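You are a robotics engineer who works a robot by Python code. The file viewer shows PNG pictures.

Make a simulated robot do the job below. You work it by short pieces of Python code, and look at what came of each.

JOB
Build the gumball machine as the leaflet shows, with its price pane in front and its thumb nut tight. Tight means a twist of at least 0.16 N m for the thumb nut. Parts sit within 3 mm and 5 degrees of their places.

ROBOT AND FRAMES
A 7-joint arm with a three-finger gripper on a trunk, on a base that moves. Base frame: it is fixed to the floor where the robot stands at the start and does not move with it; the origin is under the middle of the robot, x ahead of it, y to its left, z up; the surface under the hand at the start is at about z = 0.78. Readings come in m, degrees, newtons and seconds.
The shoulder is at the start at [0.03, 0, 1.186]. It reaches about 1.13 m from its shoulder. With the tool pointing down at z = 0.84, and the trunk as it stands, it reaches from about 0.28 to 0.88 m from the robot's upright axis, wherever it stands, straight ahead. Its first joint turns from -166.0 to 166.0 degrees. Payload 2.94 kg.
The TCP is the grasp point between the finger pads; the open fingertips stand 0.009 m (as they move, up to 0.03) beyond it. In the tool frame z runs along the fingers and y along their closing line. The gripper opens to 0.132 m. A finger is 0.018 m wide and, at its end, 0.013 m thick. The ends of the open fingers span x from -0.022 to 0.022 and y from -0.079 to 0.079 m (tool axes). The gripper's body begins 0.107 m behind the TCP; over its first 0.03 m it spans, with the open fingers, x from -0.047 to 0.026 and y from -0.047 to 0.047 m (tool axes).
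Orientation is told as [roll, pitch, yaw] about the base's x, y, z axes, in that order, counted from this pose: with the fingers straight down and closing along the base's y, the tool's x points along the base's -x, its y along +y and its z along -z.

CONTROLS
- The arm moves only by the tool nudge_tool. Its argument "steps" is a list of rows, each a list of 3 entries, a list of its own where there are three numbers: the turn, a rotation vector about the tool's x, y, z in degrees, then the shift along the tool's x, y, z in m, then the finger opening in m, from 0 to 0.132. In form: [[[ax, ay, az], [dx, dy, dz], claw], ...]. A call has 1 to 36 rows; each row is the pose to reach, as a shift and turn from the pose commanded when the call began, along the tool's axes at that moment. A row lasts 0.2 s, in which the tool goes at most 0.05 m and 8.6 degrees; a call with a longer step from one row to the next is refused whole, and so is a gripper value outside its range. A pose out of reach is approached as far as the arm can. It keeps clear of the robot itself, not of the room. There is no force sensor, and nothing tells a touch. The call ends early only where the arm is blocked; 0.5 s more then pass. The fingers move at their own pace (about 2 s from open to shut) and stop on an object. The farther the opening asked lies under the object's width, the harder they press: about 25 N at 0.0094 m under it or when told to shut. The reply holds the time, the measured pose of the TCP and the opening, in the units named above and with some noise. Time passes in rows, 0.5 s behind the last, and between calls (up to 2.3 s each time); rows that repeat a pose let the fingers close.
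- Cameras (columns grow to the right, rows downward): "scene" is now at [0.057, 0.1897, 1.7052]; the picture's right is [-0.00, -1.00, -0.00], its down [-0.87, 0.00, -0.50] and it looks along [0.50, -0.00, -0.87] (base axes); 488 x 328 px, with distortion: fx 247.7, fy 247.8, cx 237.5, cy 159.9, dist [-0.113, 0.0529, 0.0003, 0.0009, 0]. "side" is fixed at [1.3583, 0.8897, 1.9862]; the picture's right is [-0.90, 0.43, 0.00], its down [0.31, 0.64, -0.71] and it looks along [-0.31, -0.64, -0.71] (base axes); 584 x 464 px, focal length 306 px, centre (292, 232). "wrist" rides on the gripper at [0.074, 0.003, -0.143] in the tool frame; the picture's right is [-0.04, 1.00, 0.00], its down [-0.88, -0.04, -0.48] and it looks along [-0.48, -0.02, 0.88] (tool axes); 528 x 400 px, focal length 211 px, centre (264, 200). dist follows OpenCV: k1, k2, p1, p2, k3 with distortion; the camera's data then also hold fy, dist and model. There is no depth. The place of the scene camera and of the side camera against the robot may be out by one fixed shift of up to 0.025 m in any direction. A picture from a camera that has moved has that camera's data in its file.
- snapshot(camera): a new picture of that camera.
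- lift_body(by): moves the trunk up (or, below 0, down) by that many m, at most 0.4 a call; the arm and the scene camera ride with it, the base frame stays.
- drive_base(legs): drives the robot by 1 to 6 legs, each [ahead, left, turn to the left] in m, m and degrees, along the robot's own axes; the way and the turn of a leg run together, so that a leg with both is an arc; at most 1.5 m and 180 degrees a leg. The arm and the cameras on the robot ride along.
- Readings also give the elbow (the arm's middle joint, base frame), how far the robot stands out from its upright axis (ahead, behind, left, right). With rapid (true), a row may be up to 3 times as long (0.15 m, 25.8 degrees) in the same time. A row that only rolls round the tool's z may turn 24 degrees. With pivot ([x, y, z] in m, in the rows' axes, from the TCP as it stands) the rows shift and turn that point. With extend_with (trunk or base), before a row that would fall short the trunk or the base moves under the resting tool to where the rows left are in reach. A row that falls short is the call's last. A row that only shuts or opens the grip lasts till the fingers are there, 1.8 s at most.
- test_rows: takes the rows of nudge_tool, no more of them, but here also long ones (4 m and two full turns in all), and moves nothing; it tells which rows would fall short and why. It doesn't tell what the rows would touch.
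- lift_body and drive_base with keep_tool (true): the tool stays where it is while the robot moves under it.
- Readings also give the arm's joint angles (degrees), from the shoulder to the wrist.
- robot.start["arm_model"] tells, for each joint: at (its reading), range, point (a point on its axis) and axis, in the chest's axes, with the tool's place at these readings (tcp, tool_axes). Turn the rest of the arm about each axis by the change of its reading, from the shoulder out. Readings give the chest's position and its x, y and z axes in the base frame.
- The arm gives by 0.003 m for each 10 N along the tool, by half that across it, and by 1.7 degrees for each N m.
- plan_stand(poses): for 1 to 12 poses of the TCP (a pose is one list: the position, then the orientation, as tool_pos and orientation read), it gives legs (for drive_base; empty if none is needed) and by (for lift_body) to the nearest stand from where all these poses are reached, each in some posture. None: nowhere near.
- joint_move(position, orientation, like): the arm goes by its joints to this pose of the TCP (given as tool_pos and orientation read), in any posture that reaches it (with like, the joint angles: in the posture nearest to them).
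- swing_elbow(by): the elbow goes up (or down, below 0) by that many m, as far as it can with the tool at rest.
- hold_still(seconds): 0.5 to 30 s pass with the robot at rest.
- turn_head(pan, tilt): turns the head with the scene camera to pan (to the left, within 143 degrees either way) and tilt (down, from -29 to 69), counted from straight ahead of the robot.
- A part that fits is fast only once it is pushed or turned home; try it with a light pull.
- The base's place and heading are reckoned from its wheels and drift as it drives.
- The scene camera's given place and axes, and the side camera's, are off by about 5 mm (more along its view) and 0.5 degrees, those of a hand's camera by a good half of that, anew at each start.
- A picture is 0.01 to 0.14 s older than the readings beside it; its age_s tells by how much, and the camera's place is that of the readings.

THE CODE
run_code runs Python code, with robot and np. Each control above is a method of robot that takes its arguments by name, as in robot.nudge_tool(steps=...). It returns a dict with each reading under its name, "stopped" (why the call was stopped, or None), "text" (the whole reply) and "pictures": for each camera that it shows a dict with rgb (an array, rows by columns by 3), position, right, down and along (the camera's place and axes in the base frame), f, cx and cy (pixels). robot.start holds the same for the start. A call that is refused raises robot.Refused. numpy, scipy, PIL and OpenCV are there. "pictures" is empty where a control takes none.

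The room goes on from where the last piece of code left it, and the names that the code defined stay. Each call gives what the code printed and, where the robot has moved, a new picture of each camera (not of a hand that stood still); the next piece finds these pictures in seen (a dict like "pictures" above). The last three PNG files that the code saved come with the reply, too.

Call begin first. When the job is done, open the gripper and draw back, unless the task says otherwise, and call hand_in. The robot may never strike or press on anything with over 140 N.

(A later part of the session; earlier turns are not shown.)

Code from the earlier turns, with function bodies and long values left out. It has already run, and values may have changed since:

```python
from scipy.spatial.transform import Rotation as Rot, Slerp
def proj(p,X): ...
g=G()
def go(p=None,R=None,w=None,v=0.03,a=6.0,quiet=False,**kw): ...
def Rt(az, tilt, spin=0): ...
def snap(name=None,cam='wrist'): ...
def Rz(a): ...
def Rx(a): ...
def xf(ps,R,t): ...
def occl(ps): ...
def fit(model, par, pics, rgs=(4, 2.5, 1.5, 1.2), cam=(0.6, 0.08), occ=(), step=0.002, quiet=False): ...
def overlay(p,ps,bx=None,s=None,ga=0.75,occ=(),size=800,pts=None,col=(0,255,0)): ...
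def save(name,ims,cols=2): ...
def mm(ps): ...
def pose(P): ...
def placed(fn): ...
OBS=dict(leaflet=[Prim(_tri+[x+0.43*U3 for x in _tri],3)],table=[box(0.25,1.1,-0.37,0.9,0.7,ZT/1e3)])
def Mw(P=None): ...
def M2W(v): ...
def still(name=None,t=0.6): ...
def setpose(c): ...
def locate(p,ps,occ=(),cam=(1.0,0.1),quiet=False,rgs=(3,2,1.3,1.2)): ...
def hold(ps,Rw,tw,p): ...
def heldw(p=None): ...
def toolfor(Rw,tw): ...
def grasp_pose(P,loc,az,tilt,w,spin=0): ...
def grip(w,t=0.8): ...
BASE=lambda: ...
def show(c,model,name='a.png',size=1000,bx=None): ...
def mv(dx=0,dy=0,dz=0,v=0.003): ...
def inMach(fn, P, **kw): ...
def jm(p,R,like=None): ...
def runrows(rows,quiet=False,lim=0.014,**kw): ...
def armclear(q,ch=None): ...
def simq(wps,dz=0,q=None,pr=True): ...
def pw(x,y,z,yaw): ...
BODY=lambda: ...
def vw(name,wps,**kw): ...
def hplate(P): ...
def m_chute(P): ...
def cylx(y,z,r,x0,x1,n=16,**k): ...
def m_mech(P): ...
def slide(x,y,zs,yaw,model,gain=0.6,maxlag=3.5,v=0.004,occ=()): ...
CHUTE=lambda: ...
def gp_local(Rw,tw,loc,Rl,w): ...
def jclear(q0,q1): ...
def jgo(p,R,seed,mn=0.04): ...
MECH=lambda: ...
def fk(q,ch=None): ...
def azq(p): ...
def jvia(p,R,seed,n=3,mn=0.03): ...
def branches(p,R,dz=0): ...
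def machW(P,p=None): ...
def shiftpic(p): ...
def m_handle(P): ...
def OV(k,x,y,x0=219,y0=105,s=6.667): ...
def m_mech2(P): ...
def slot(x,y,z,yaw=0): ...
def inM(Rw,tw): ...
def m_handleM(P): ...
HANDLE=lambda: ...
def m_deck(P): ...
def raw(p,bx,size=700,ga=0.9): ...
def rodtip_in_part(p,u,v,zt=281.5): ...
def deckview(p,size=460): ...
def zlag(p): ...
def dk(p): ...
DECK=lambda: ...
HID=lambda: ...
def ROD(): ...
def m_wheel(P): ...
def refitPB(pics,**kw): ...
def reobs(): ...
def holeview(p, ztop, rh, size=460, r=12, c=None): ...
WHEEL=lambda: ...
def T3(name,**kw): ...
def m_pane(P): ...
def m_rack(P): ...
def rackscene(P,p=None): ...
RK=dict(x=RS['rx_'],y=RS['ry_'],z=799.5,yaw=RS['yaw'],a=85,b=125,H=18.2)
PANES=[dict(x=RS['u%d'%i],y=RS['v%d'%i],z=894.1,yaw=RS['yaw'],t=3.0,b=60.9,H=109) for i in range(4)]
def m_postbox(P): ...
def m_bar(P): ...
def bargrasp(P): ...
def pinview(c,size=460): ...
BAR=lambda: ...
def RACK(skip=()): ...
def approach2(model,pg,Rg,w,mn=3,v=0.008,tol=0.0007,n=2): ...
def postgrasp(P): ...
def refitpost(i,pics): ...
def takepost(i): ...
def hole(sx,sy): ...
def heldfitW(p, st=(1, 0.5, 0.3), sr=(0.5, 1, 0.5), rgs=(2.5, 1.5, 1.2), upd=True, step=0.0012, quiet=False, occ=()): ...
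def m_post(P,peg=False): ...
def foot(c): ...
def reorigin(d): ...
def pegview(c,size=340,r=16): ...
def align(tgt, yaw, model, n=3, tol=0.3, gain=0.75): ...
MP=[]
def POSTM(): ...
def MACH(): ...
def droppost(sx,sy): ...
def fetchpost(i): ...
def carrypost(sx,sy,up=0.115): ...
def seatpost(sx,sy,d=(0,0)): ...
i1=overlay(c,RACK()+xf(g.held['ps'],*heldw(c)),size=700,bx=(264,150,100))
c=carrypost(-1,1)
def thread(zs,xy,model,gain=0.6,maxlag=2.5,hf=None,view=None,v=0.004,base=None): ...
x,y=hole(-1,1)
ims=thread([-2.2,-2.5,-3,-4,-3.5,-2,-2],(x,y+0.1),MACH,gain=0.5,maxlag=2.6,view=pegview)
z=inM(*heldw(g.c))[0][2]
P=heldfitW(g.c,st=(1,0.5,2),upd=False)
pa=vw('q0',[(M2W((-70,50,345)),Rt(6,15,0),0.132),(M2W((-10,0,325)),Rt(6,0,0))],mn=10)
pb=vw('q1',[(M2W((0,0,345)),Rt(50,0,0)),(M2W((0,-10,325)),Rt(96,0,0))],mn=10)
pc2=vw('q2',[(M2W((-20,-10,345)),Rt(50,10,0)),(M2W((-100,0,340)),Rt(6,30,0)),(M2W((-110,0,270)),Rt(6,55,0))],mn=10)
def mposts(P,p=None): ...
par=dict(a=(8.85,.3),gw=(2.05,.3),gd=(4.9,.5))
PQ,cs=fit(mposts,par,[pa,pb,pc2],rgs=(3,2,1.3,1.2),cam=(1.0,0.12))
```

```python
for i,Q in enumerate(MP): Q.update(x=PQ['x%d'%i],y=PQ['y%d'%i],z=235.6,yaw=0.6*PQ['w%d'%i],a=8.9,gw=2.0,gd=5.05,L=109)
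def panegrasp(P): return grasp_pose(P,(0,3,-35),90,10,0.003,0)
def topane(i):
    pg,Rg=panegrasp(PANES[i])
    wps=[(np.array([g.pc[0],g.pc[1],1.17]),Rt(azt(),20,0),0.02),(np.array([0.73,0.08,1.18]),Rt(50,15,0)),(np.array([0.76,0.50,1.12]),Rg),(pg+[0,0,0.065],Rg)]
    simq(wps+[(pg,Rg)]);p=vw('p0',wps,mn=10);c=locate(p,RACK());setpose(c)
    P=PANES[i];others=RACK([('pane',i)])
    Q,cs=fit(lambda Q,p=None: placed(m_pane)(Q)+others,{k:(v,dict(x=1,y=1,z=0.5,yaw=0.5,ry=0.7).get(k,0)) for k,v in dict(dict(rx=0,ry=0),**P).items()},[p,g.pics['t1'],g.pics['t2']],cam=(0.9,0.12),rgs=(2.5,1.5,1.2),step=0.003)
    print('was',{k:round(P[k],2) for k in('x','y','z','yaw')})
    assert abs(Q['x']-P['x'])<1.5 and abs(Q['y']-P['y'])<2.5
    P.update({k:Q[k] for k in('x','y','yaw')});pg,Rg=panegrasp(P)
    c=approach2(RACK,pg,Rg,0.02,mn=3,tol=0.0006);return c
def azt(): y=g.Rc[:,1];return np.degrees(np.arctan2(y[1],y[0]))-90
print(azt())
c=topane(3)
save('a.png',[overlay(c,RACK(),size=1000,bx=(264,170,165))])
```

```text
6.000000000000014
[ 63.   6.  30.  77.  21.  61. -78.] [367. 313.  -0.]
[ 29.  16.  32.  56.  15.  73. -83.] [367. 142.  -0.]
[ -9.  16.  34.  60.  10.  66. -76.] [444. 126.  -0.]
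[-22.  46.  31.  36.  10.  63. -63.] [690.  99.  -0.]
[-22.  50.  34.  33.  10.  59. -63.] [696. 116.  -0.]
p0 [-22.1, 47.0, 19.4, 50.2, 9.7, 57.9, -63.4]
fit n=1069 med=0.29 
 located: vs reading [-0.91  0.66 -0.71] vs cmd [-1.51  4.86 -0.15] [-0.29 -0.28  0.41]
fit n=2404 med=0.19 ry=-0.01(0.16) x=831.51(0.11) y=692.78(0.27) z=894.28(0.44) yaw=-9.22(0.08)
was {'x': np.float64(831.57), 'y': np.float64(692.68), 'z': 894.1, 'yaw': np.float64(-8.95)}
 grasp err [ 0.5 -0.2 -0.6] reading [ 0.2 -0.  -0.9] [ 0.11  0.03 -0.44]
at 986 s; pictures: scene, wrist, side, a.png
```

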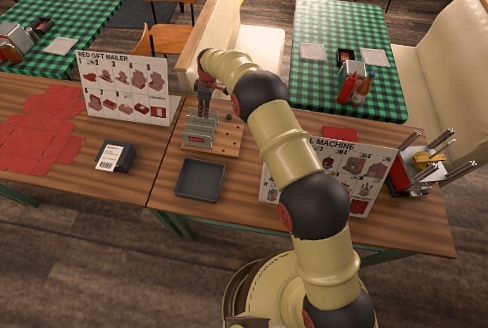

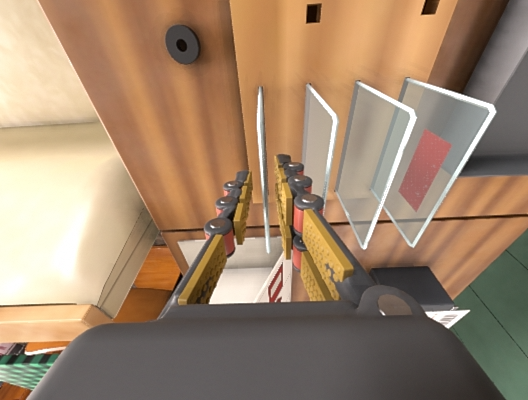

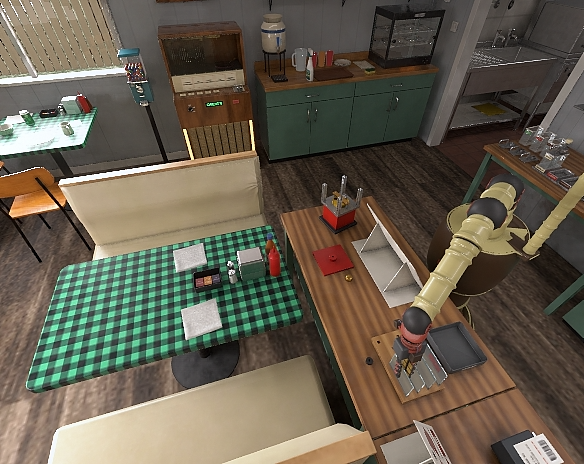

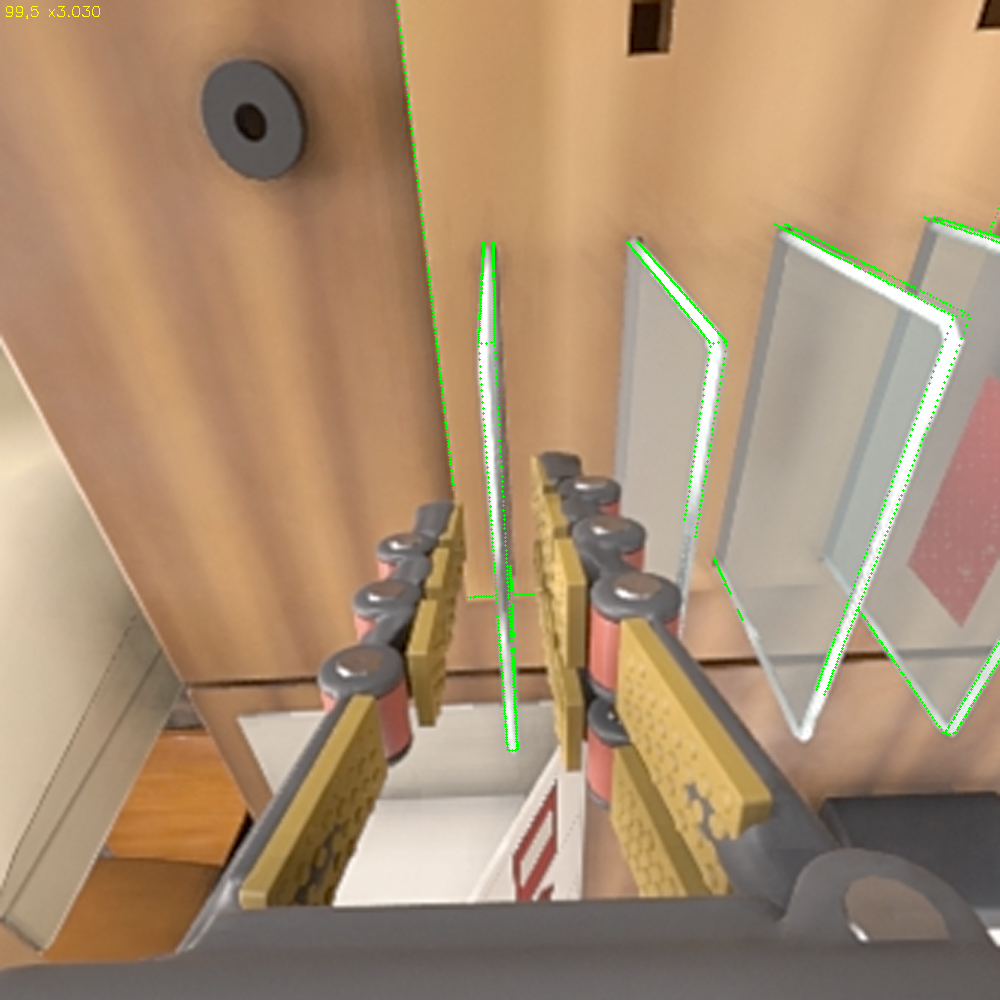

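```python
g.pics['p1']=p1=snap()
def rackscene2(P,p=None):
    ps=placed(m_rack)(RK)
    for i in range(4):
        if PANES[i] is not None: ps+=placed(m_pane)(dict(x=P['u%d'%i],y=P['v%d'%i],z=P['pz'],yaw=P['yaw'],t=P['t'],b=P['b'],H=P['pz']-799.5))
    return ps
par=dict(yaw=(-9.05,0.3),pz=(894.1,1),t=(3,.3),b=(60.7,1))
for i,P in enumerate(PANES): par['u%d'%i]=(P['x'],1);par['v%d'%i]=(P['y'],2)
par['v2']=(700,2)
R2_,cs=fit(rackscene2,par,[p1,g.pics['p0'],g.pics['t1'],g.pics['t2']],rgs=(3,2,1.5,1.2),cam=(0.9,0.12),step=0.003)
save('a.png',[overlay(cs[0],rackscene2(R2_),size=1000,bx=(370,170,130))])
```

```text
fit n=3542 med=0.20 yaw=-9.00(0.06) pz=893.03(0.20) t=2.81(0.05) b=61.03(0.11) u0=702.08(0.14) v0=714.36(0.23) u1=745.32(0.12) v1=706.55(0.22) u2=788.83(0.11) v2=701.44(0.25) u3=831.65(0.12) v3=692.94(0.30)
at 986 s; pictures: a.png
```

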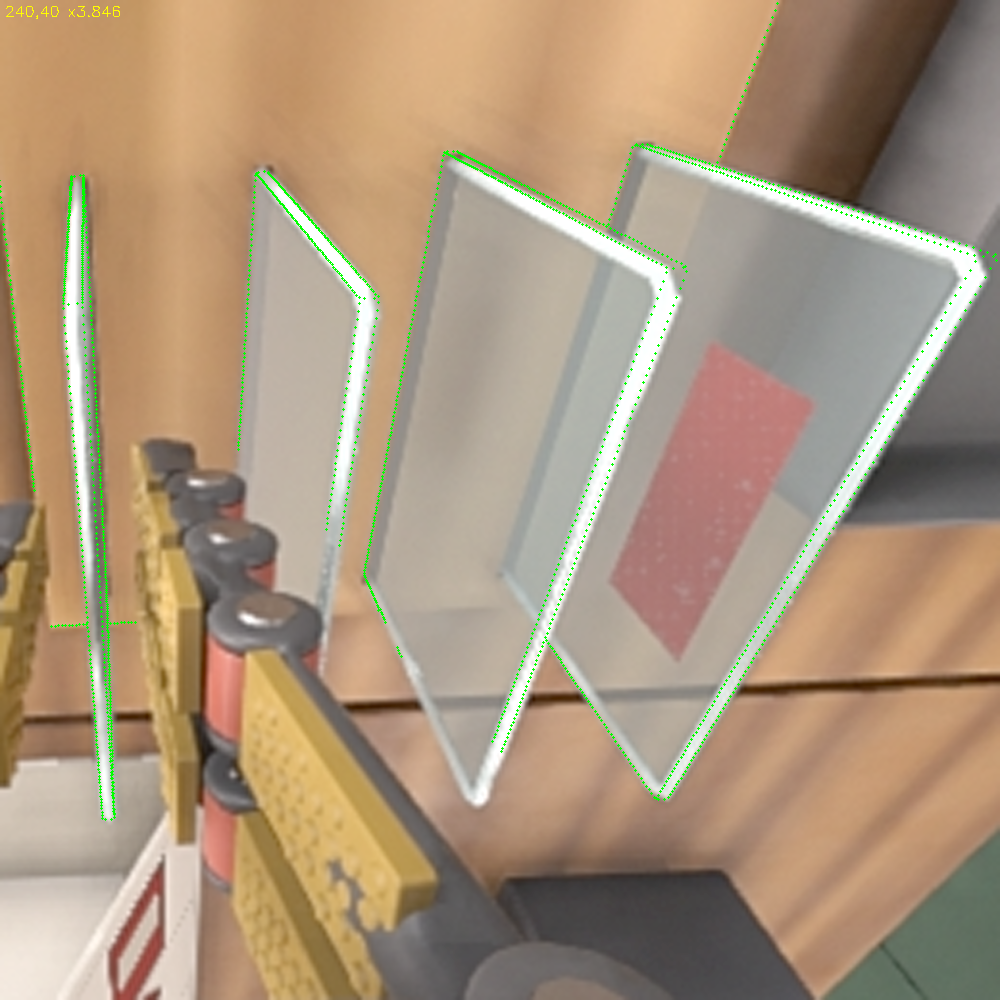

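```python
for i,P in enumerate(PANES): P.update(x=R2_['u%d'%i],y=714.0-6.84*i,z=893.5,yaw=-9.05,b=60.7,H=108.3,t=3.0)
def takepane(i,Rpart):
    P=PANES[i];grip(0.008,0.5);grip(0.0,1.0);p=snap();c=locate(p,RACK())
    hold(mm(m_pane(P)),*pose(P),dict(c,width=p['width']));OBS.pop('pane%d'%i);PANES[i]=None;g.Rpart=Rpart
    for dz in(0.006,0.012,0.014):
        go(g.pc+[0,0,dz],v=0.004,quiet=True);p=still();c=locate(p,RACK(),quiet=True);print('  rise',((c['tp']-g.pc)*1000).round(1),((c['tp']-p['tp'])*1000).round(1))
    reorigin((0,0,-P['H']))
    return p,c
PN=dict(PANES[3])
p,c=takepane(3,Rz(-90))
save('a.png',[overlay(c,RACK()+xf(g.held['ps'],*heldw(c)),size=900,bx=(264,170,100)),raw(p,(264,170,100),900)])
```

```text
width 0.0079
width 0.0027
fit n=844 med=0.28 
 located: vs reading [ 0.56 -0.81  0.62] vs cmd [-0.03 -1.   -0.58] [-0.1   0.11 -0.52]
  rise [ 0.2 -1.8 -0.1] [ 0.4 -0.8 -0.2]
  rise [ 0.3 -1.8 -0.8] [ 0.1 -0.6 -0.1]
  rise [ 1.5 -1.4 -1.7] [ 0.8 -0.7 -0.3]
at 994 s; pictures: scene, wrist, side, a.png
```

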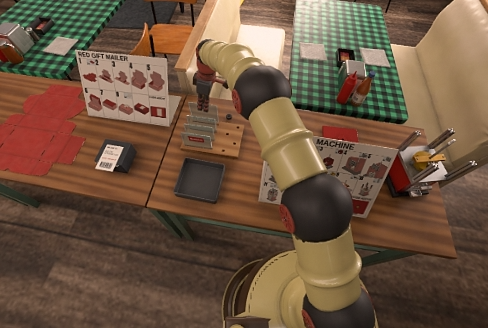

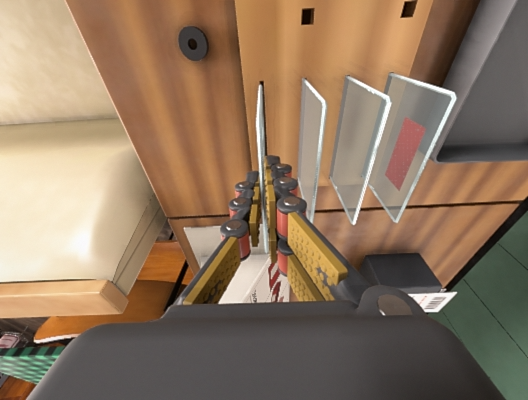

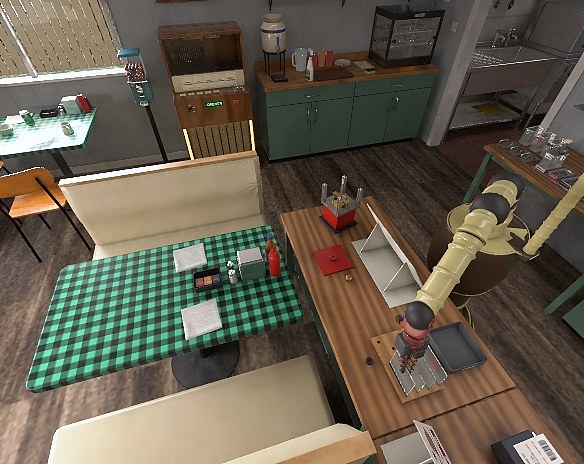

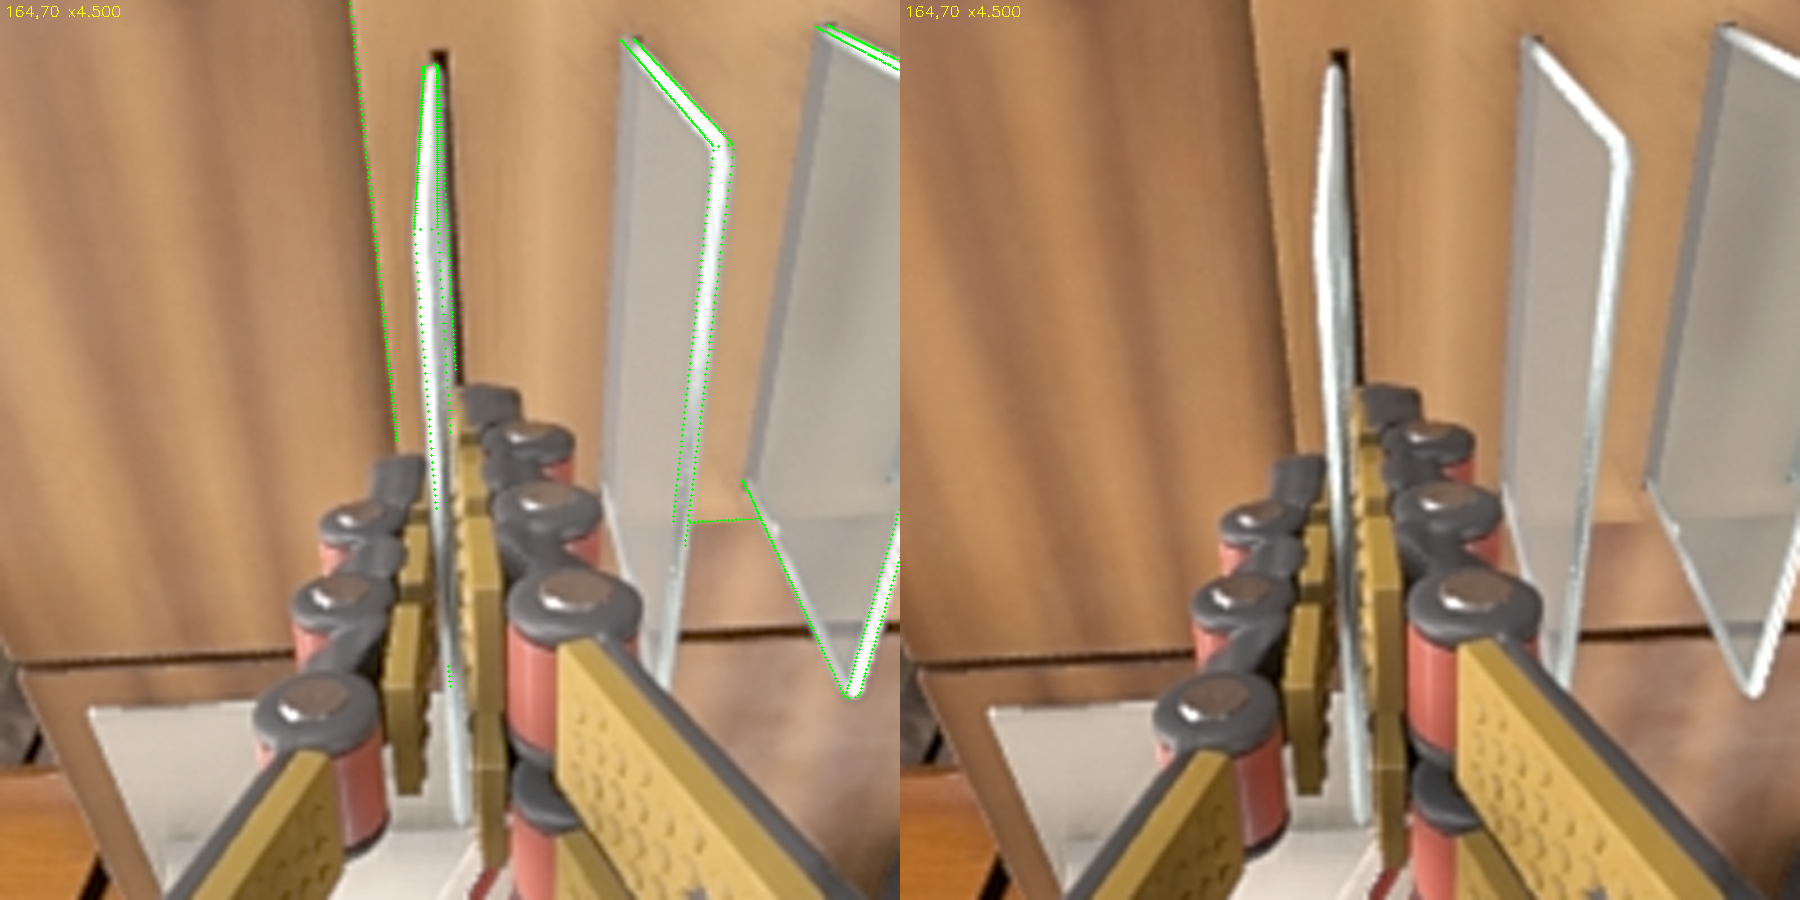

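```python
def paneslot(i,j):
    a=np.array([MP[i]['x'],MP[i]['y']]);b=np.array([MP[j]['x'],MP[j]['y']]);d=b-a
    return (a+b)/2,np.degrees(np.arctan2(d[1],d[0]))
def panefit(p,upd=True,**kw):
    H=g.held;c0=np.array([0,0,0.015]);A=H['R']
    def Hp(P):
        Q=Rot.from_rotvec(A@[P['a'],P['b'],P['c']],degrees=True).as_matrix();return Q@H['R'],c0+Q@(H['t']-c0)+A@np.array([P['x'],P['y'],P['z']])*1e-3
    def mod(P,q):
        R,t=Hp(P);return xf(H['ps'],q['tR']@R,q['tp']+q['tR']@t)
    q=dict(p,width=0.012)
    P,_=fit(mod,dict(x=(0,.6),y=(0,.4),z=(0,.3),a=(0,.3),b=(0,.6),c=(0,.6)),[q],cam=None,rgs=(1.8,1.3,1.0),step=0.001)
    im=overlay(q,mod(P,q),bx=(264,168,95),size=950)
    if upd: H['R'],H['t']=Hp(P)
    print('  in tool: centre y %.2f, normal'%(H['t'][1]*1000),(H['R'][:,0]*57.3).round(2))
    return im
def carrypane(xy,yaw,azmid):
    wps=[(g.pc+[0,0,0.11],g.Rc),(np.array([0.78,0.50,1.14]),g.Rc),(np.array([0.73,0.10,1.21]),Rt(azmid,10,0)),slot(*xy,305,yaw),slot(*xy,250,yaw)]
    simq(wps);p=vw('pp',wps,v=0.03,mn=6);g.c=locate(p,MACH());return p
xy,yaw=paneslot(2,0);print(xy,yaw)
p=carrypane(xy,yaw,40)
im=panefit(p);save('a.png',[im,show(g.c,MACH,None,950,(264,150,120))])
```

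```text
[ -0.0017 -65.5343] 0.5933614873658317
[-21.  42.  26.  40.   9.  67. -62.] [721. 131.  -0.]
[ -8.  18.  35.  54.  10.  71. -75.] [685. 116.  -0.]
[ 26.  13.  33.  54.   9.  76. -67.] [474. 136.  -0.]
[ 54.  25.  31.  39.   9.  80. -60.] [392. 152.  -0.]
[ 54.  24.  35.  42.   9.  74. -61.] [344. 206.  -0.]
pp [54.1, 29.3, 17.5, 59.7, 9.4, 68.7, -62.1]
fit n=2221 med=0.23 
 located: vs reading [-0.31  1.02 -0.89] vs cmd [-3.37  0.68 -8.02] [ 0.27  0.04 -0.18]
fit n=633 med=0.30 x=0.42(0.04) y=-0.21(0.25) z=0.08(0.29) a=-0.13(0.21) b=0.27(0.05) c=-0.49(0.05)
  in tool: centre y -0.07, normal [ -0.16 -57.3    0.2 ]
at 1005 s; pictures: scene, wrist, side, a.png
```

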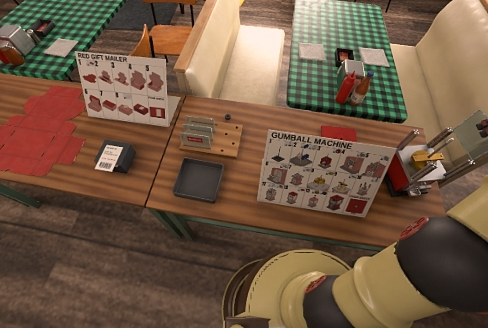

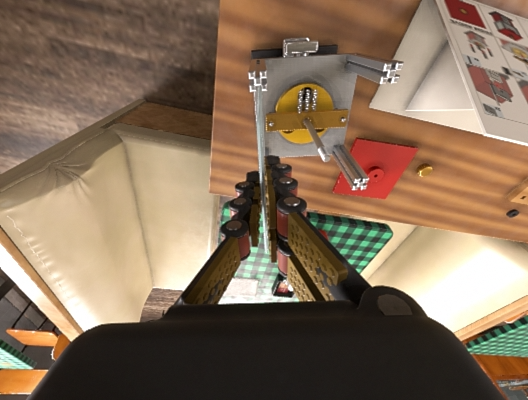

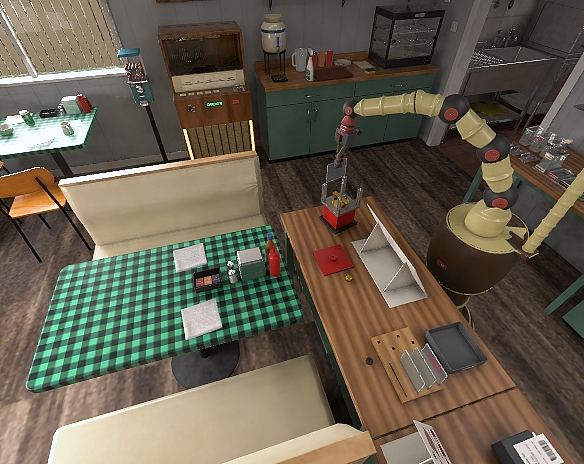

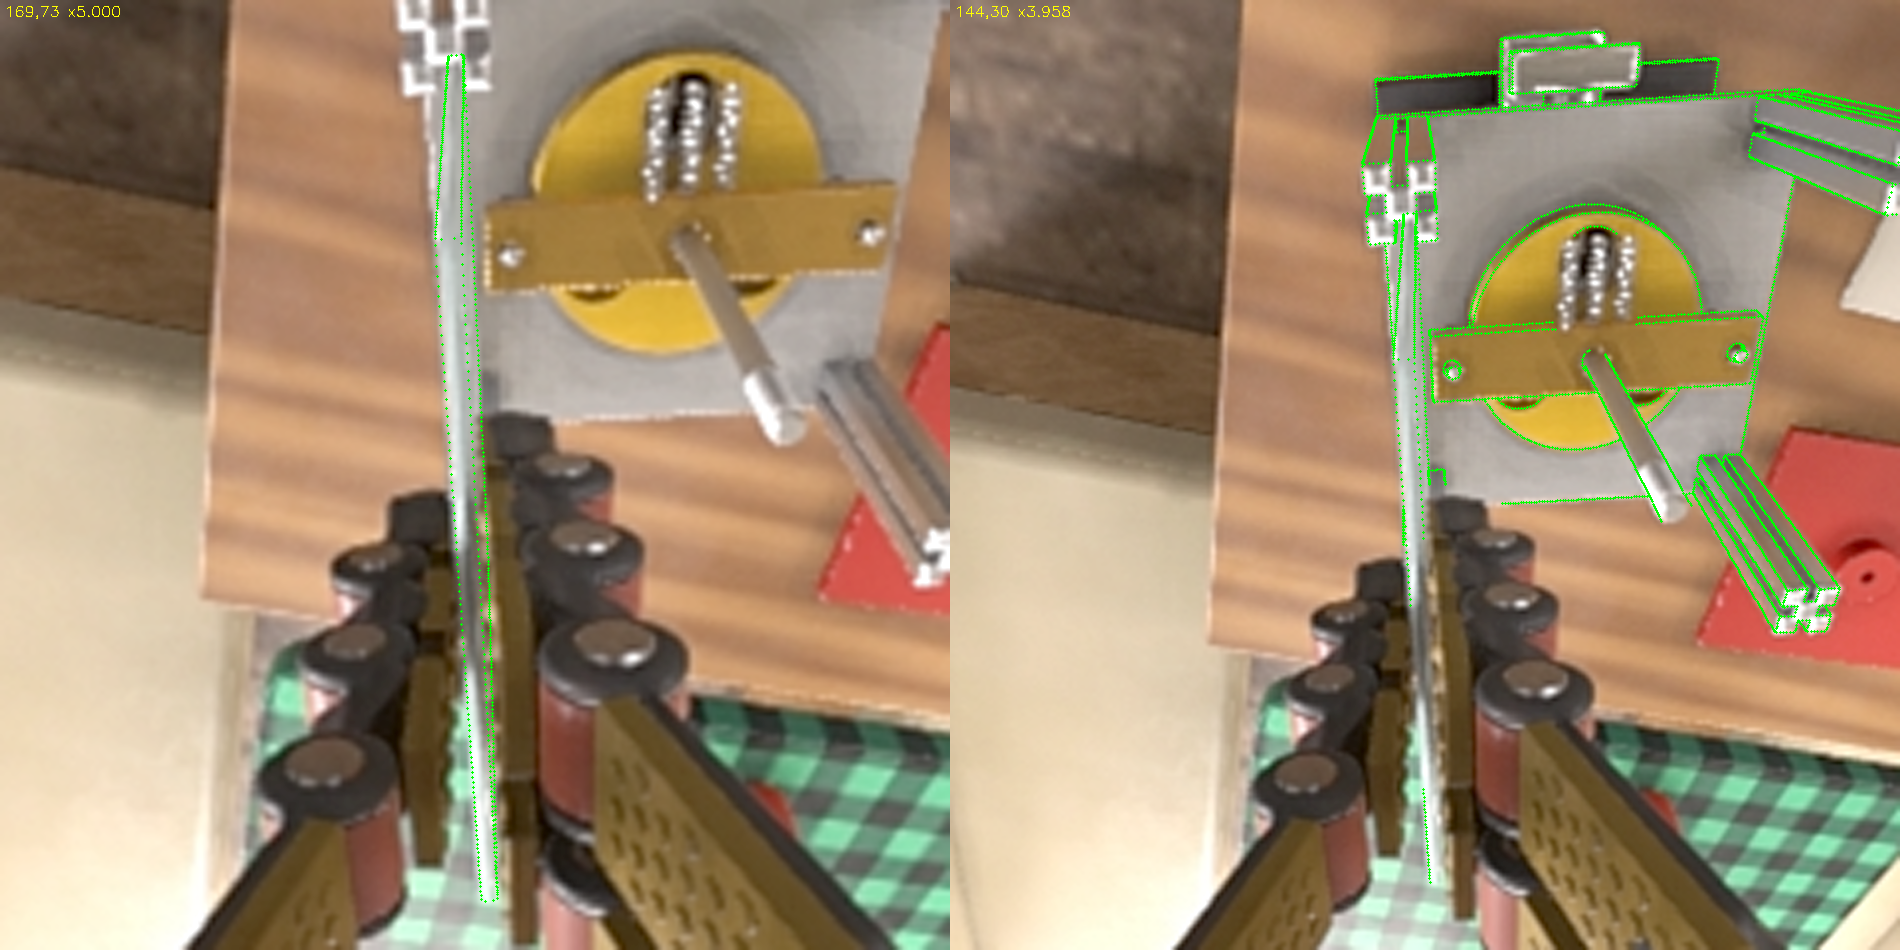

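```python
def ends(c):
    R,t=heldw(c);return [inM(R,t+R@np.array([0,s*0.0607,0]))[0] for s in(-1,1)]
def paneview(c,size=460,r=16):
    R,t=heldw(c);uv=proj(c,(t+R@np.array([0,-0.0607,0]))[None])[0]
    print('   ends',*ends(c))
    return overlay(c,MACH()+xf(g.held['ps'],R,t),bx=(uv[0],uv[1],r),size=size,ga=1.1)
c=align((*xy,241),yaw,MACH,n=1);c=align((*xy,239.5),yaw,MACH,n=2)
save('a.png',[paneview(c,700),raw(c,(260,84,16),700,1.1)])
```

```text
part [ -2.39 -65.6  242.62] [0.15 0.28 0.41] | cmd [  3.3  -67.02 249.01] [-0.27 -0.01  0.77] | reading [ -2.37 -66.36 242.83] w 0.0027
part [ -0.62 -65.42 242.32] [0.15 0.3  0.4 ] | cmd [  5.09 -66.97 248.2 ] [-0.27 -0.01  0.77] | reading [ -0.3  -66.72 242.49] w 0.0027
part [  0.45 -65.92 239.21] [-0.11 -0.37  0.94] | cmd [  5.71 -67.08 245.38] [-0.43 -0.3   0.97] | reading [  0.72 -66.54 239.49] w 0.0027
part [ -0.28 -65.38 239.83] [-0.08 -0.37  0.91] | cmd [  5.38 -66.79 245.52] [-0.43 -0.3   0.97] | reading [  0.09 -66.01 240.73] w 0.0027
   ends [-60.97 -66.34 239.44] [ 60.41 -64.42 240.22]
at 1011 s; pictures: scene, wrist, side, a.png
```

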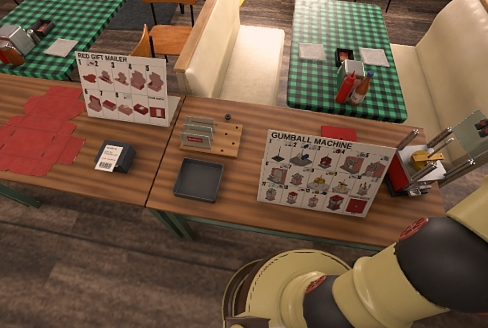

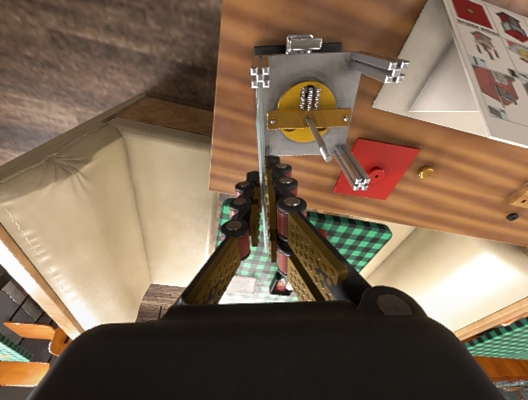

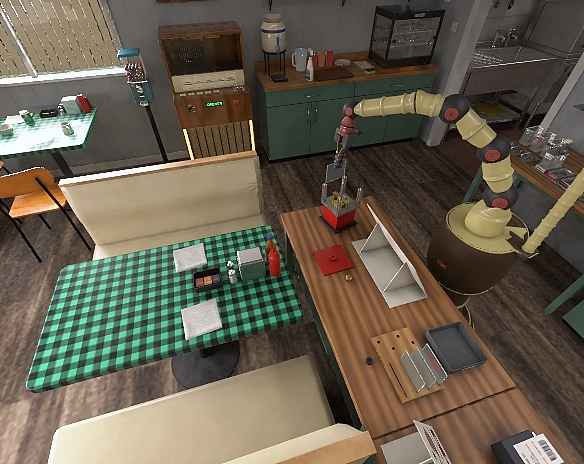

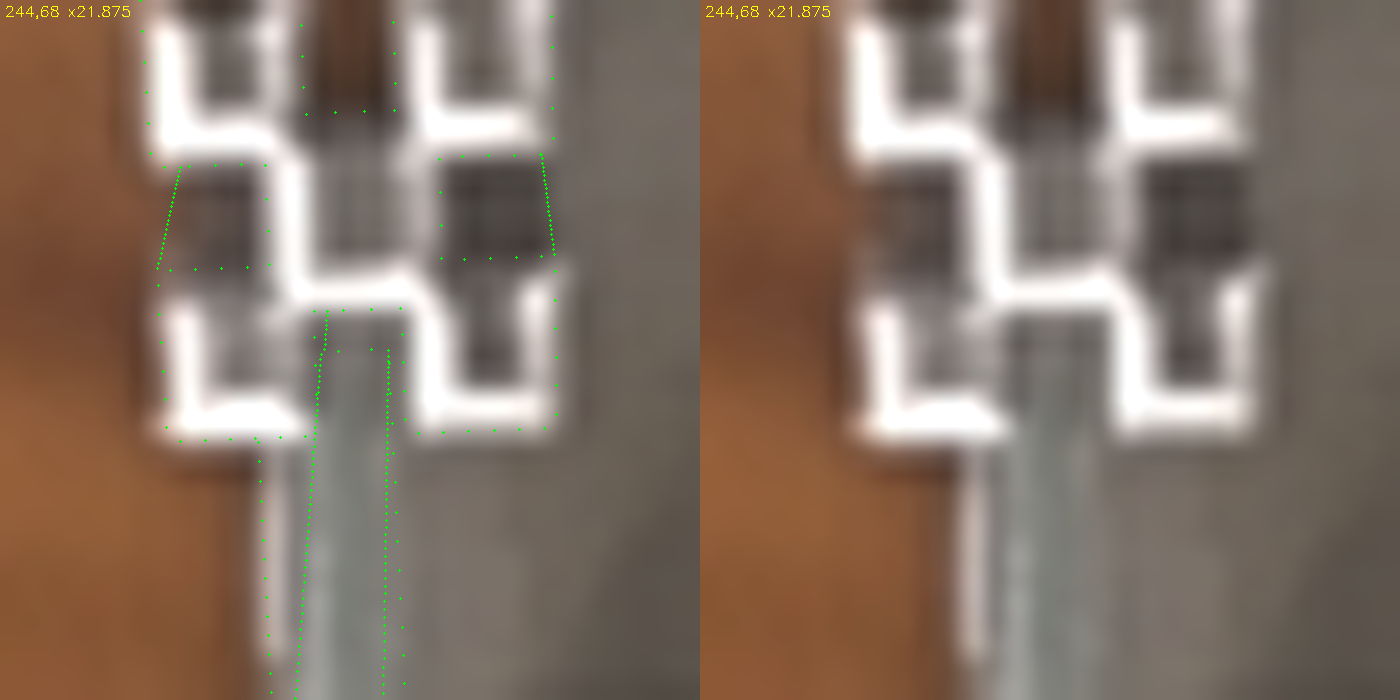

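```python
def step6(tgt,yaw,dz,model,gp=0.6,gr=0.5,v=0.004):
    # one servo step: xy and orientation toward the target, z by dz
    R,t=heldw(g.c);pm,_=inM(R,t);Rd=Mw()[0]@Rz(yaw)@g.Rpart
    rv=Rot.from_matrix(Rd@R.T).as_rotvec();rv=np.where(np.abs(rv)>np.radians(0.08),rv,0)*gr
    Rc_,tc_=heldw();d=Mw()[0]@np.array([gp*(tgt[0]-pm[0]),gp*(tgt[1]-pm[1]),dz])*1e-3
    go(*toolfor(Rot.from_rotvec(rv).as_matrix()@Rc_,tc_+d),v=v,quiet=True)
    p=still();c=locate(p,model(),quiet=True);g.c=c;g.p=p;pn_=inM(*heldw(c));g.lag=pn_[0][2]-inM(*heldw())[0][2]-g.base
    print('part',*pn_,'moved %.1f of %.1f lag %.1f'%(pn_[0][2]-pm[2],dz,g.lag),'| read',inM(*heldw(p))[0],p['width']);return c
def setbase(): g.base=inM(*heldw(g.c))[0][2]-inM(*heldw())[0][2]
def paneerr(c,xy,yaw):
    u=np.array([np.cos(np.radians(yaw)),np.sin(np.radians(yaw))]);n=np.array([-u[1],u[0]]);E=ends(c)
    return np.array([(E[0][:2]-xy)@n,(E[1][:2]-xy)@n,((E[0][:2]+E[1][:2])/2-xy)@u]).round(2)
setbase()
for i in range(5):
    e=paneerr(g.c,xy,yaw);print('  err near, far, along',e)
    if np.abs(e[:2]).max()<0.3 and abs(e[2])<0.5: break
    step6(xy,yaw,0.5*(238.5-inM(*heldw(g.c))[0][2]),MACH)
ims=[paneview(g.c,340)]
for dz in(-2,-2,-3,-4):
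    c=step6(xy,yaw,dz,MACH,gp=0.4,gr=0.3);ims.append(paneview(c,340))
    if g.lag>2.2: print('lag');break
save('a.png',ims,3)
```

```text
err near, far, along [-0.17  0.49 -0.28]
part [  0.6  -65.38 239.18] [-0.   -0.27  0.39] moved -0.7 of -0.7 lag 0.0 | read [  0.82 -66.53 240.42] 0.0027
  err near, far, along [ 0.36 -0.06  0.61]
part [  0.53 -65.28 239.16] [ 0.02 -0.3   0.41] moved -0.0 of -0.3 lag 0.3 | read [  0.83 -66.47 240.42] 0.0027
  err near, far, along [0.44 0.05 0.53]
part [ -1.2  -65.34 239.12] [0.11 0.22 0.91] moved -0.0 of -0.3 lag 0.6 | read [  0.08 -66.53 240.25] 0.0027
  err near, far, along [-0.12  0.54 -1.2 ]
part [  0.17 -65.71 238.83] [0.1  0.28 0.9 ] moved -0.3 of -0.3 lag 0.6 | read [  1.34 -66.82 239.44] 0.0027
  err near, far, along [-0.5   0.14  0.16]
part [  0.03 -65.68 238.69] [-0.41 -0.16  0.39] moved -0.1 of -0.2 lag 0.7 | read [  0.29 -65.66 238.33] 0.0027
   ends [-60.67 -66.09 238.52] [ 60.73 -65.26 238.86]
part [  0.43 -66.1  236.21] [-0.39 -0.13  0.4 ] moved -2.5 of -2.0 lag 0.2 | read [  0.9  -66.56 236.96] 0.0027
   ends [-60.26 -66.52 236.07] [ 61.13 -65.67 236.35]
part [  0.2  -64.93 233.98] [ 0.19 -0.1   0.4 ] moved -2.2 of -2.0 lag -0.0 | read [  0.11 -65.19 234.62] 0.0027
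   ends [-60.5  -65.35 233.88] [ 60.9  -64.51 234.09]
part [  0.36 -65.03 230.89] [ 0.18 -0.1   0.4 ] moved -3.1 of -3.0 lag -0.1 | read [  0.55 -65.63 231.3 ] 0.0027
   ends [-60.34 -65.46 230.79] [ 61.05 -64.61 230.99]
part [ -0.26 -65.38 227.22] [-0.27 -0.01  0.85] moved -3.7 of -4.0 lag 0.2 | read [  0.14 -65.59 227.43] 0.0027
   ends [-60.95 -66.29 227.2 ] [ 60.43 -64.48 227.23]
at 1021 s; pictures: scene, wrist, side, a.png
```

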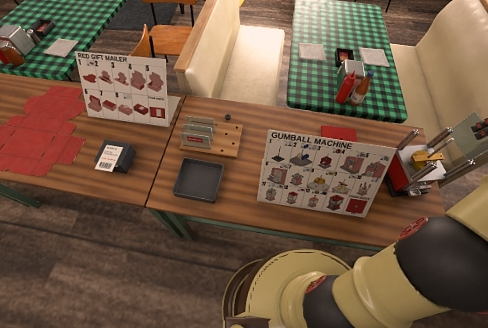

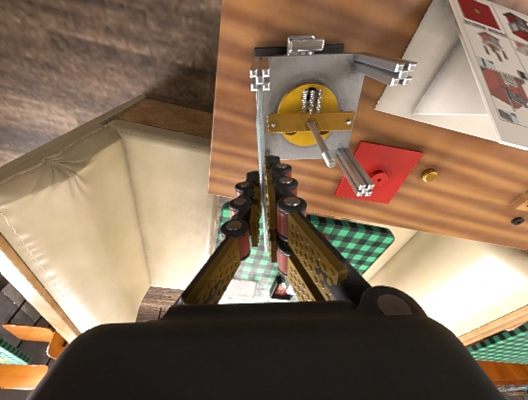

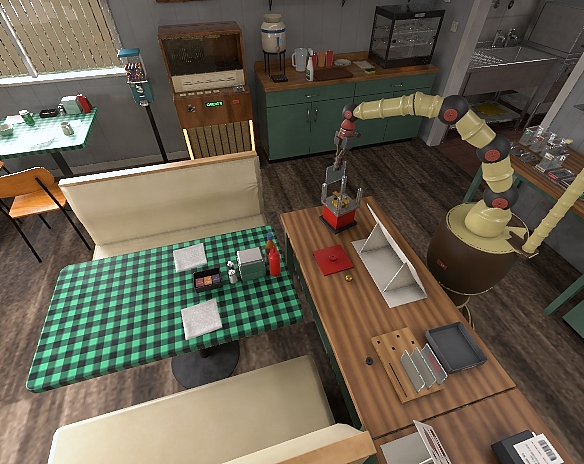

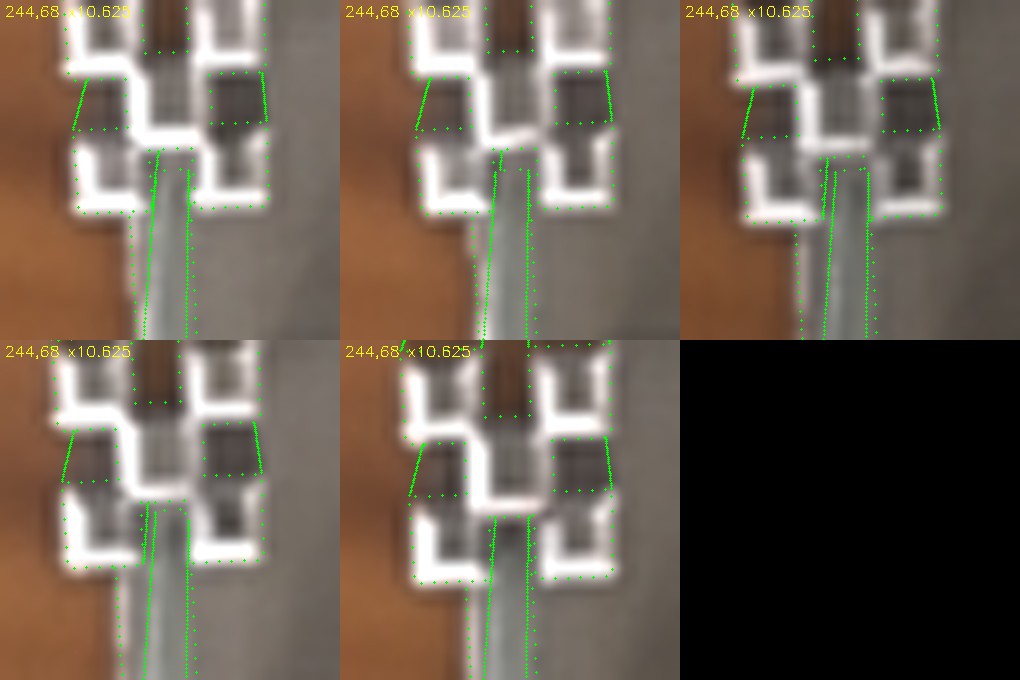

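```python
im=panefit(g.p,upd=False)
def slidepane(xy,yaw):
    while True:
        z=inM(*heldw(g.c))[0][2];dz=-min(14,z-130.5)
        if dz>-1.5: break
        step6(xy,yaw,dz,MACH,gp=0.35,gr=0.0,v=0.006)
        if g.lag>3.5: print('lag');return False
    g.base+=g.lag
    for dz in(-2.5,-2,-1.5,-1.5):
        step6(xy,yaw,dz,MACH,gp=0.2,gr=0.0)
        if g.lag>1.5: break
    return True
ok=slidepane(xy,yaw);im=panefit(g.p,upd=False);save('a.png',[im])
```

```text
fit n=610 med=0.25 x=0.04(0.04) y=0.04(0.25) z=0.06(0.29) a=0.04(0.22) b=0.28(0.06) c=-0.24(0.05)
  in tool: centre y -0.07, normal [ -0.16 -57.3    0.2 ]
part [ -0.47 -64.99 213.76] [-0.3   0.02  0.9 ] moved -13.5 of -14.0 lag 0.7 | read [  0.66 -65.69 213.73] 0.0027
part [  0.51 -65.9  198.28] [-0.29  0.02  0.88] moved -15.5 of -14.0 lag -0.7 | read [  1.12 -67.1  198.12] 0.0027
part [  0.13 -66.25 185.97] [-0.35  0.03  0.75] moved -12.3 of -14.0 lag 0.9 | read [  0.98 -67.09 186.01] 0.0027
part [ -0.44 -65.77 172.41] [-0.28  0.02  0.89] moved -13.6 of -14.0 lag 1.4 | read [ -0.47 -66.24 173.23] 0.0027
part [ -0.   -66.18 158.9 ] [-0.39  0.05  0.72] moved -13.5 of -14.0 lag 1.9 | read [  0.14 -66.5  158.51] 0.0027
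part [  0.04 -65.94 144.22] [-0.22  0.02  0.89] moved -14.7 of -14.0 lag 1.2 | read [  1.65 -66.56 144.13] 0.0027
part [ -0.73 -66.64 131.06] [-0.19  0.04  0.66] moved -13.2 of -13.7 lag 1.8 | read [  0.79 -67.14 131.26] 0.0027
part [ -0.44 -66.67 128.46] [-0.17  0.08  0.73] moved -2.6 of -2.5 lag -0.1 | read [ -0.24 -67.26 129.02] 0.0027
part [ -0.13 -66.34 126.52] [-0.15  0.14  0.9 ] moved -1.9 of -2.0 lag -0.0 | read [ -0.02 -66.95 126.23] 0.0027
part [ -0.08 -66.17 126.67] [-0.3   0.13  0.9 ] moved 0.2 of -1.5 lag 1.6 | read [  0.32 -66.67 126.83] 0.0027
fit n=564 med=0.36 x=-0.05(0.04) y=0.04(0.32) z=0.02(0.28) a=-0.07(0.27) b=-0.11(0.07) c=-0.62(0.05)
  in tool: centre y -0.07, normal [ -0.16 -57.3    0.2 ]
at 1036 s; pictures: scene, wrist, side, a.png
```

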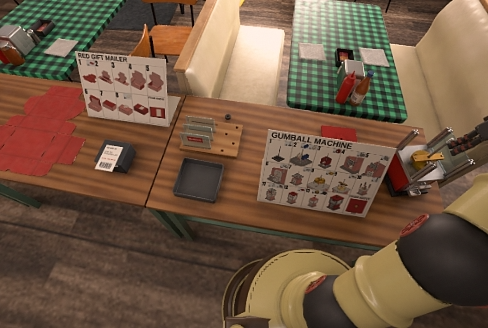

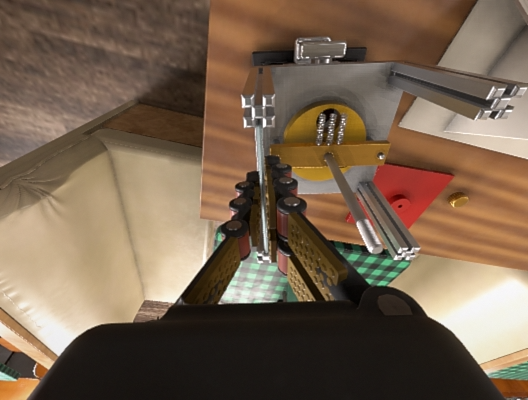

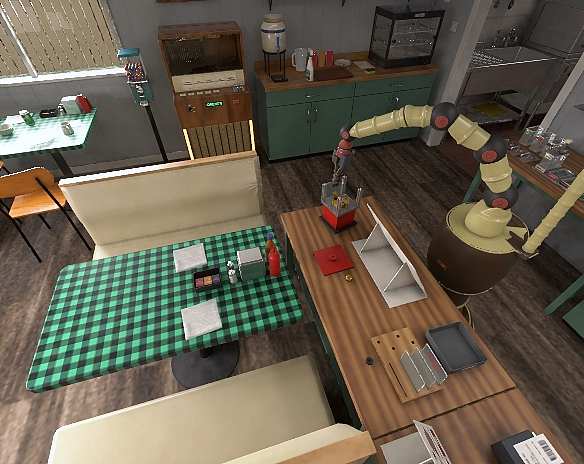

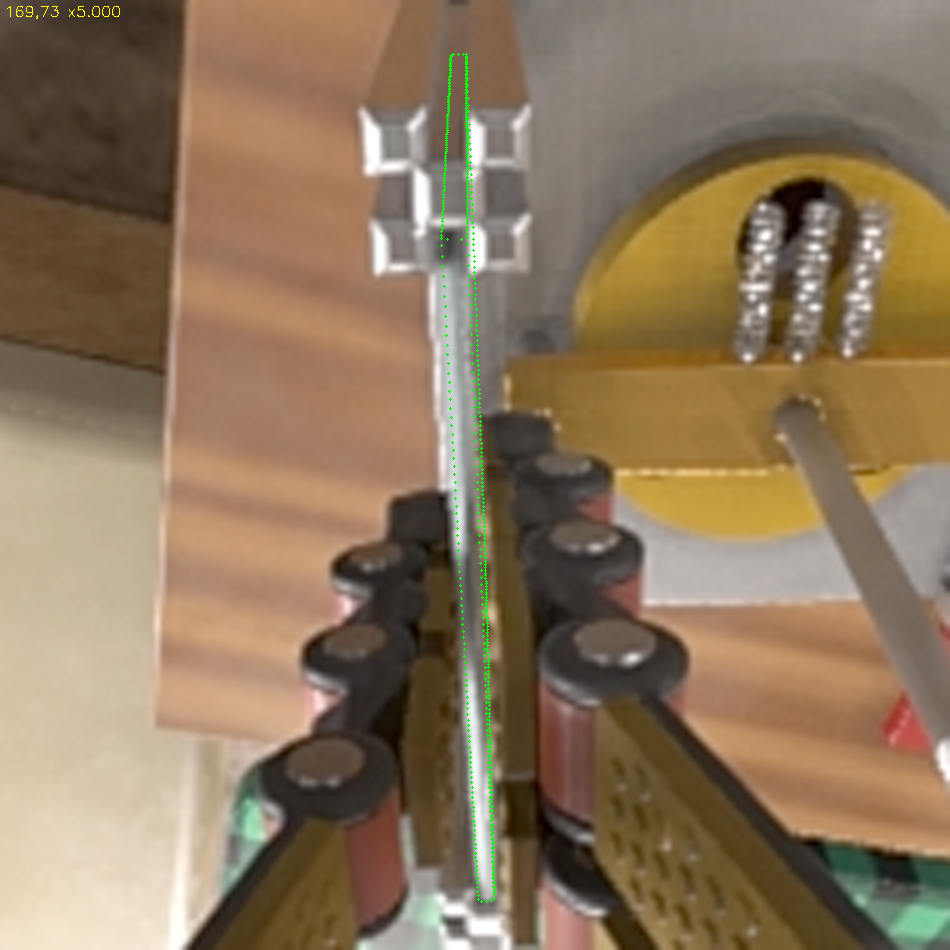

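```python
MPN=[]
def PANEM(): return [q for P in MPN for q in inMach(m_pane,P)(P)]
def MACH(): return BASE()+BODY()+CHUTE()+MECH()+HANDLE()+DECK()+WHEEL()+BAR()+POSTM()+occl(PANEM())
def remeasure(pics,sg=0.5):
    def mod(P,p=None):
        ps=BASE()+BODY()+HANDLE()+DECK()+WHEEL()+BAR()+occl(PANEM())
        for i,Q in enumerate(MP):
            Q=dict(Q,x=P['x%d'%i],y=P['y%d'%i],yaw=P['w%d'%i]);ps+=inMach(m_post,Q)(Q)
        return ps
    par={}
    for i,Q in enumerate(MP): par.update({'x%d'%i:(Q['x'],sg),'y%d'%i:(Q['y'],sg),'w%d'%i:(Q['yaw'],1)})
    P,cs=fit(mod,par,pics,rgs=(3,2,1.3,1.2),cam=(1.0,0.12))
    for i,Q in enumerate(MP): Q.update(x=P['x%d'%i],y=P['y%d'%i],yaw=P['w%d'%i])
    return cs
def droppane(xy,yawp):
    mv(0,0,max(0,g.lag-0.3));grip(0.02,0.5);g.held=None
    P=dict(PN,x=xy[0],y=xy[1],z=126.6+108.3,yaw=yawp,rx=0,ry=0);MPN.append(P);OBS['mpane%d'%len(MPN)]=inMach(m_pane,P)(P)
    go(g.pc+[0,0,0.06],v=0.012,quiet=True)
    a=azt();pa=vw('q0',[(g.pc+[0,0,0.07],g.Rc,0.1),(M2W((0,0,335)),Rt(a,0,0),0.132)],mn=8)
    cs=remeasure([pa]);save('a.png',[overlay(cs[0],POSTM()+PANEM()+DECK(),size=1000)])
droppane(xy,yaw-90)
```

```text
width 0.0199
{'rod': np.float64(-1.2)}
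Traceback (most recent call last):
  File "code169", line 21, in <module>
    droppane(xy,yaw-90)
    ~~~~~~~~^^^^^^^^^^^
  File "code169", line 19, in droppane
    a=azt();pa=vw('q0',[(g.pc+[0,0,0.07],g.Rc,0.1),(M2W((0,0,335)),Rt(a,0,0),0.132)],mn=8)
               ~~^^^^^^^^^^^^^^^^^^^^^^^^^^^^^^^^^^^^^^^^^^^^^^^^^^^^^^^^^^^^^^^^^^^^^^^^^
  File "code52", line 7, in vw
    safe(wps,quiet=True,**kw);p=still(name);print(name,p['q']);return p
    ~~~~^^^^^^^^^^^^^^^^^^^^^
  File "code26", line 50, in safe
    if (c and min(c.values())<mn) or 'every row' not in t: print(c);raise RuntimeError('not safe')
                                                                    ^^^^^^^^^^^^^^^^^^^^^^^^^^^^^^
RuntimeError: not safe
at 1039 s; pictures: scene, wrist, side
```

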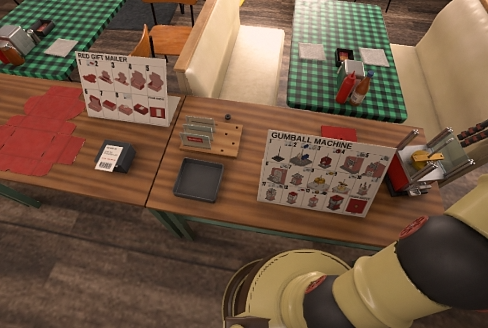

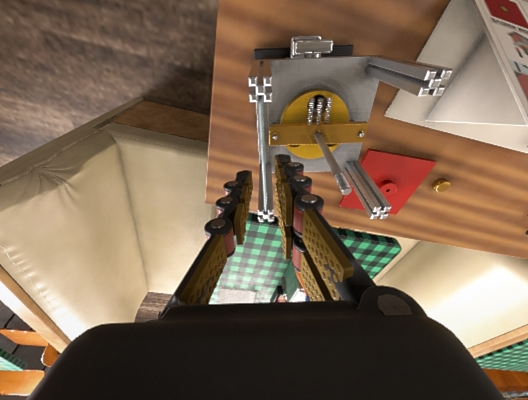

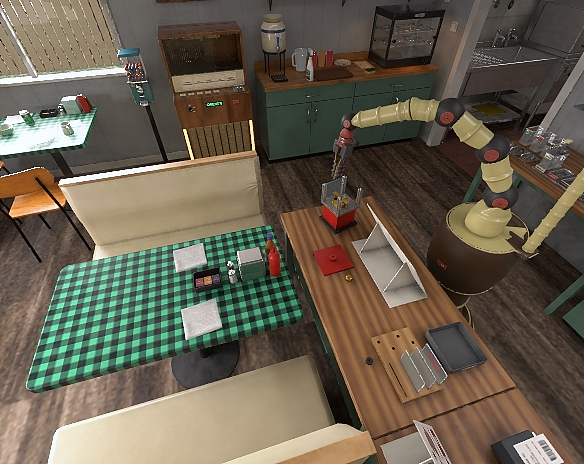

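```python
def topview():
    a=azt();pa=vw('q0',[(g.pc+[0,0,0.06],g.Rc),(M2W((0,0,340)),Rt(a,0,0),0.132)],mn=8)
    cs=remeasure([pa]);save('a.png',[overlay(cs[0],POSTM()+PANEM()+DECK(),size=1000)])
def droppane(xy,yawp):
    mv(0,0,max(0,g.lag-0.3));grip(0.02,0.5);g.held=None
    P=dict(PN,x=xy[0],y=xy[1],z=126.6+108.3,yaw=yawp,rx=0,ry=0);MPN.append(P);OBS['mpane%d'%len(MPN)]=inMach(m_pane,P)(P)
    go(g.pc+[0,0,0.06],v=0.012,quiet=True);topview()
topview()
```

```text
q0 [47.9, 24.9, 19.2, 65.4, 0.1, 70.3, -53.8]
fit n=2497 med=0.22 x0=65.91(0.28) y0=-65.27(0.19) w0=0.19(0.63) x1=65.64(0.25) y1=65.70(0.17) w1=-1.44(0.60) x2=-65.93(0.14) y2=-65.99(0.21) w2=-0.25(0.47) x3=-65.58(0.13) y3=65.42(0.21) w3=-2.13(0.47)
at 1042 s; pictures: scene, wrist, side, a.png
```

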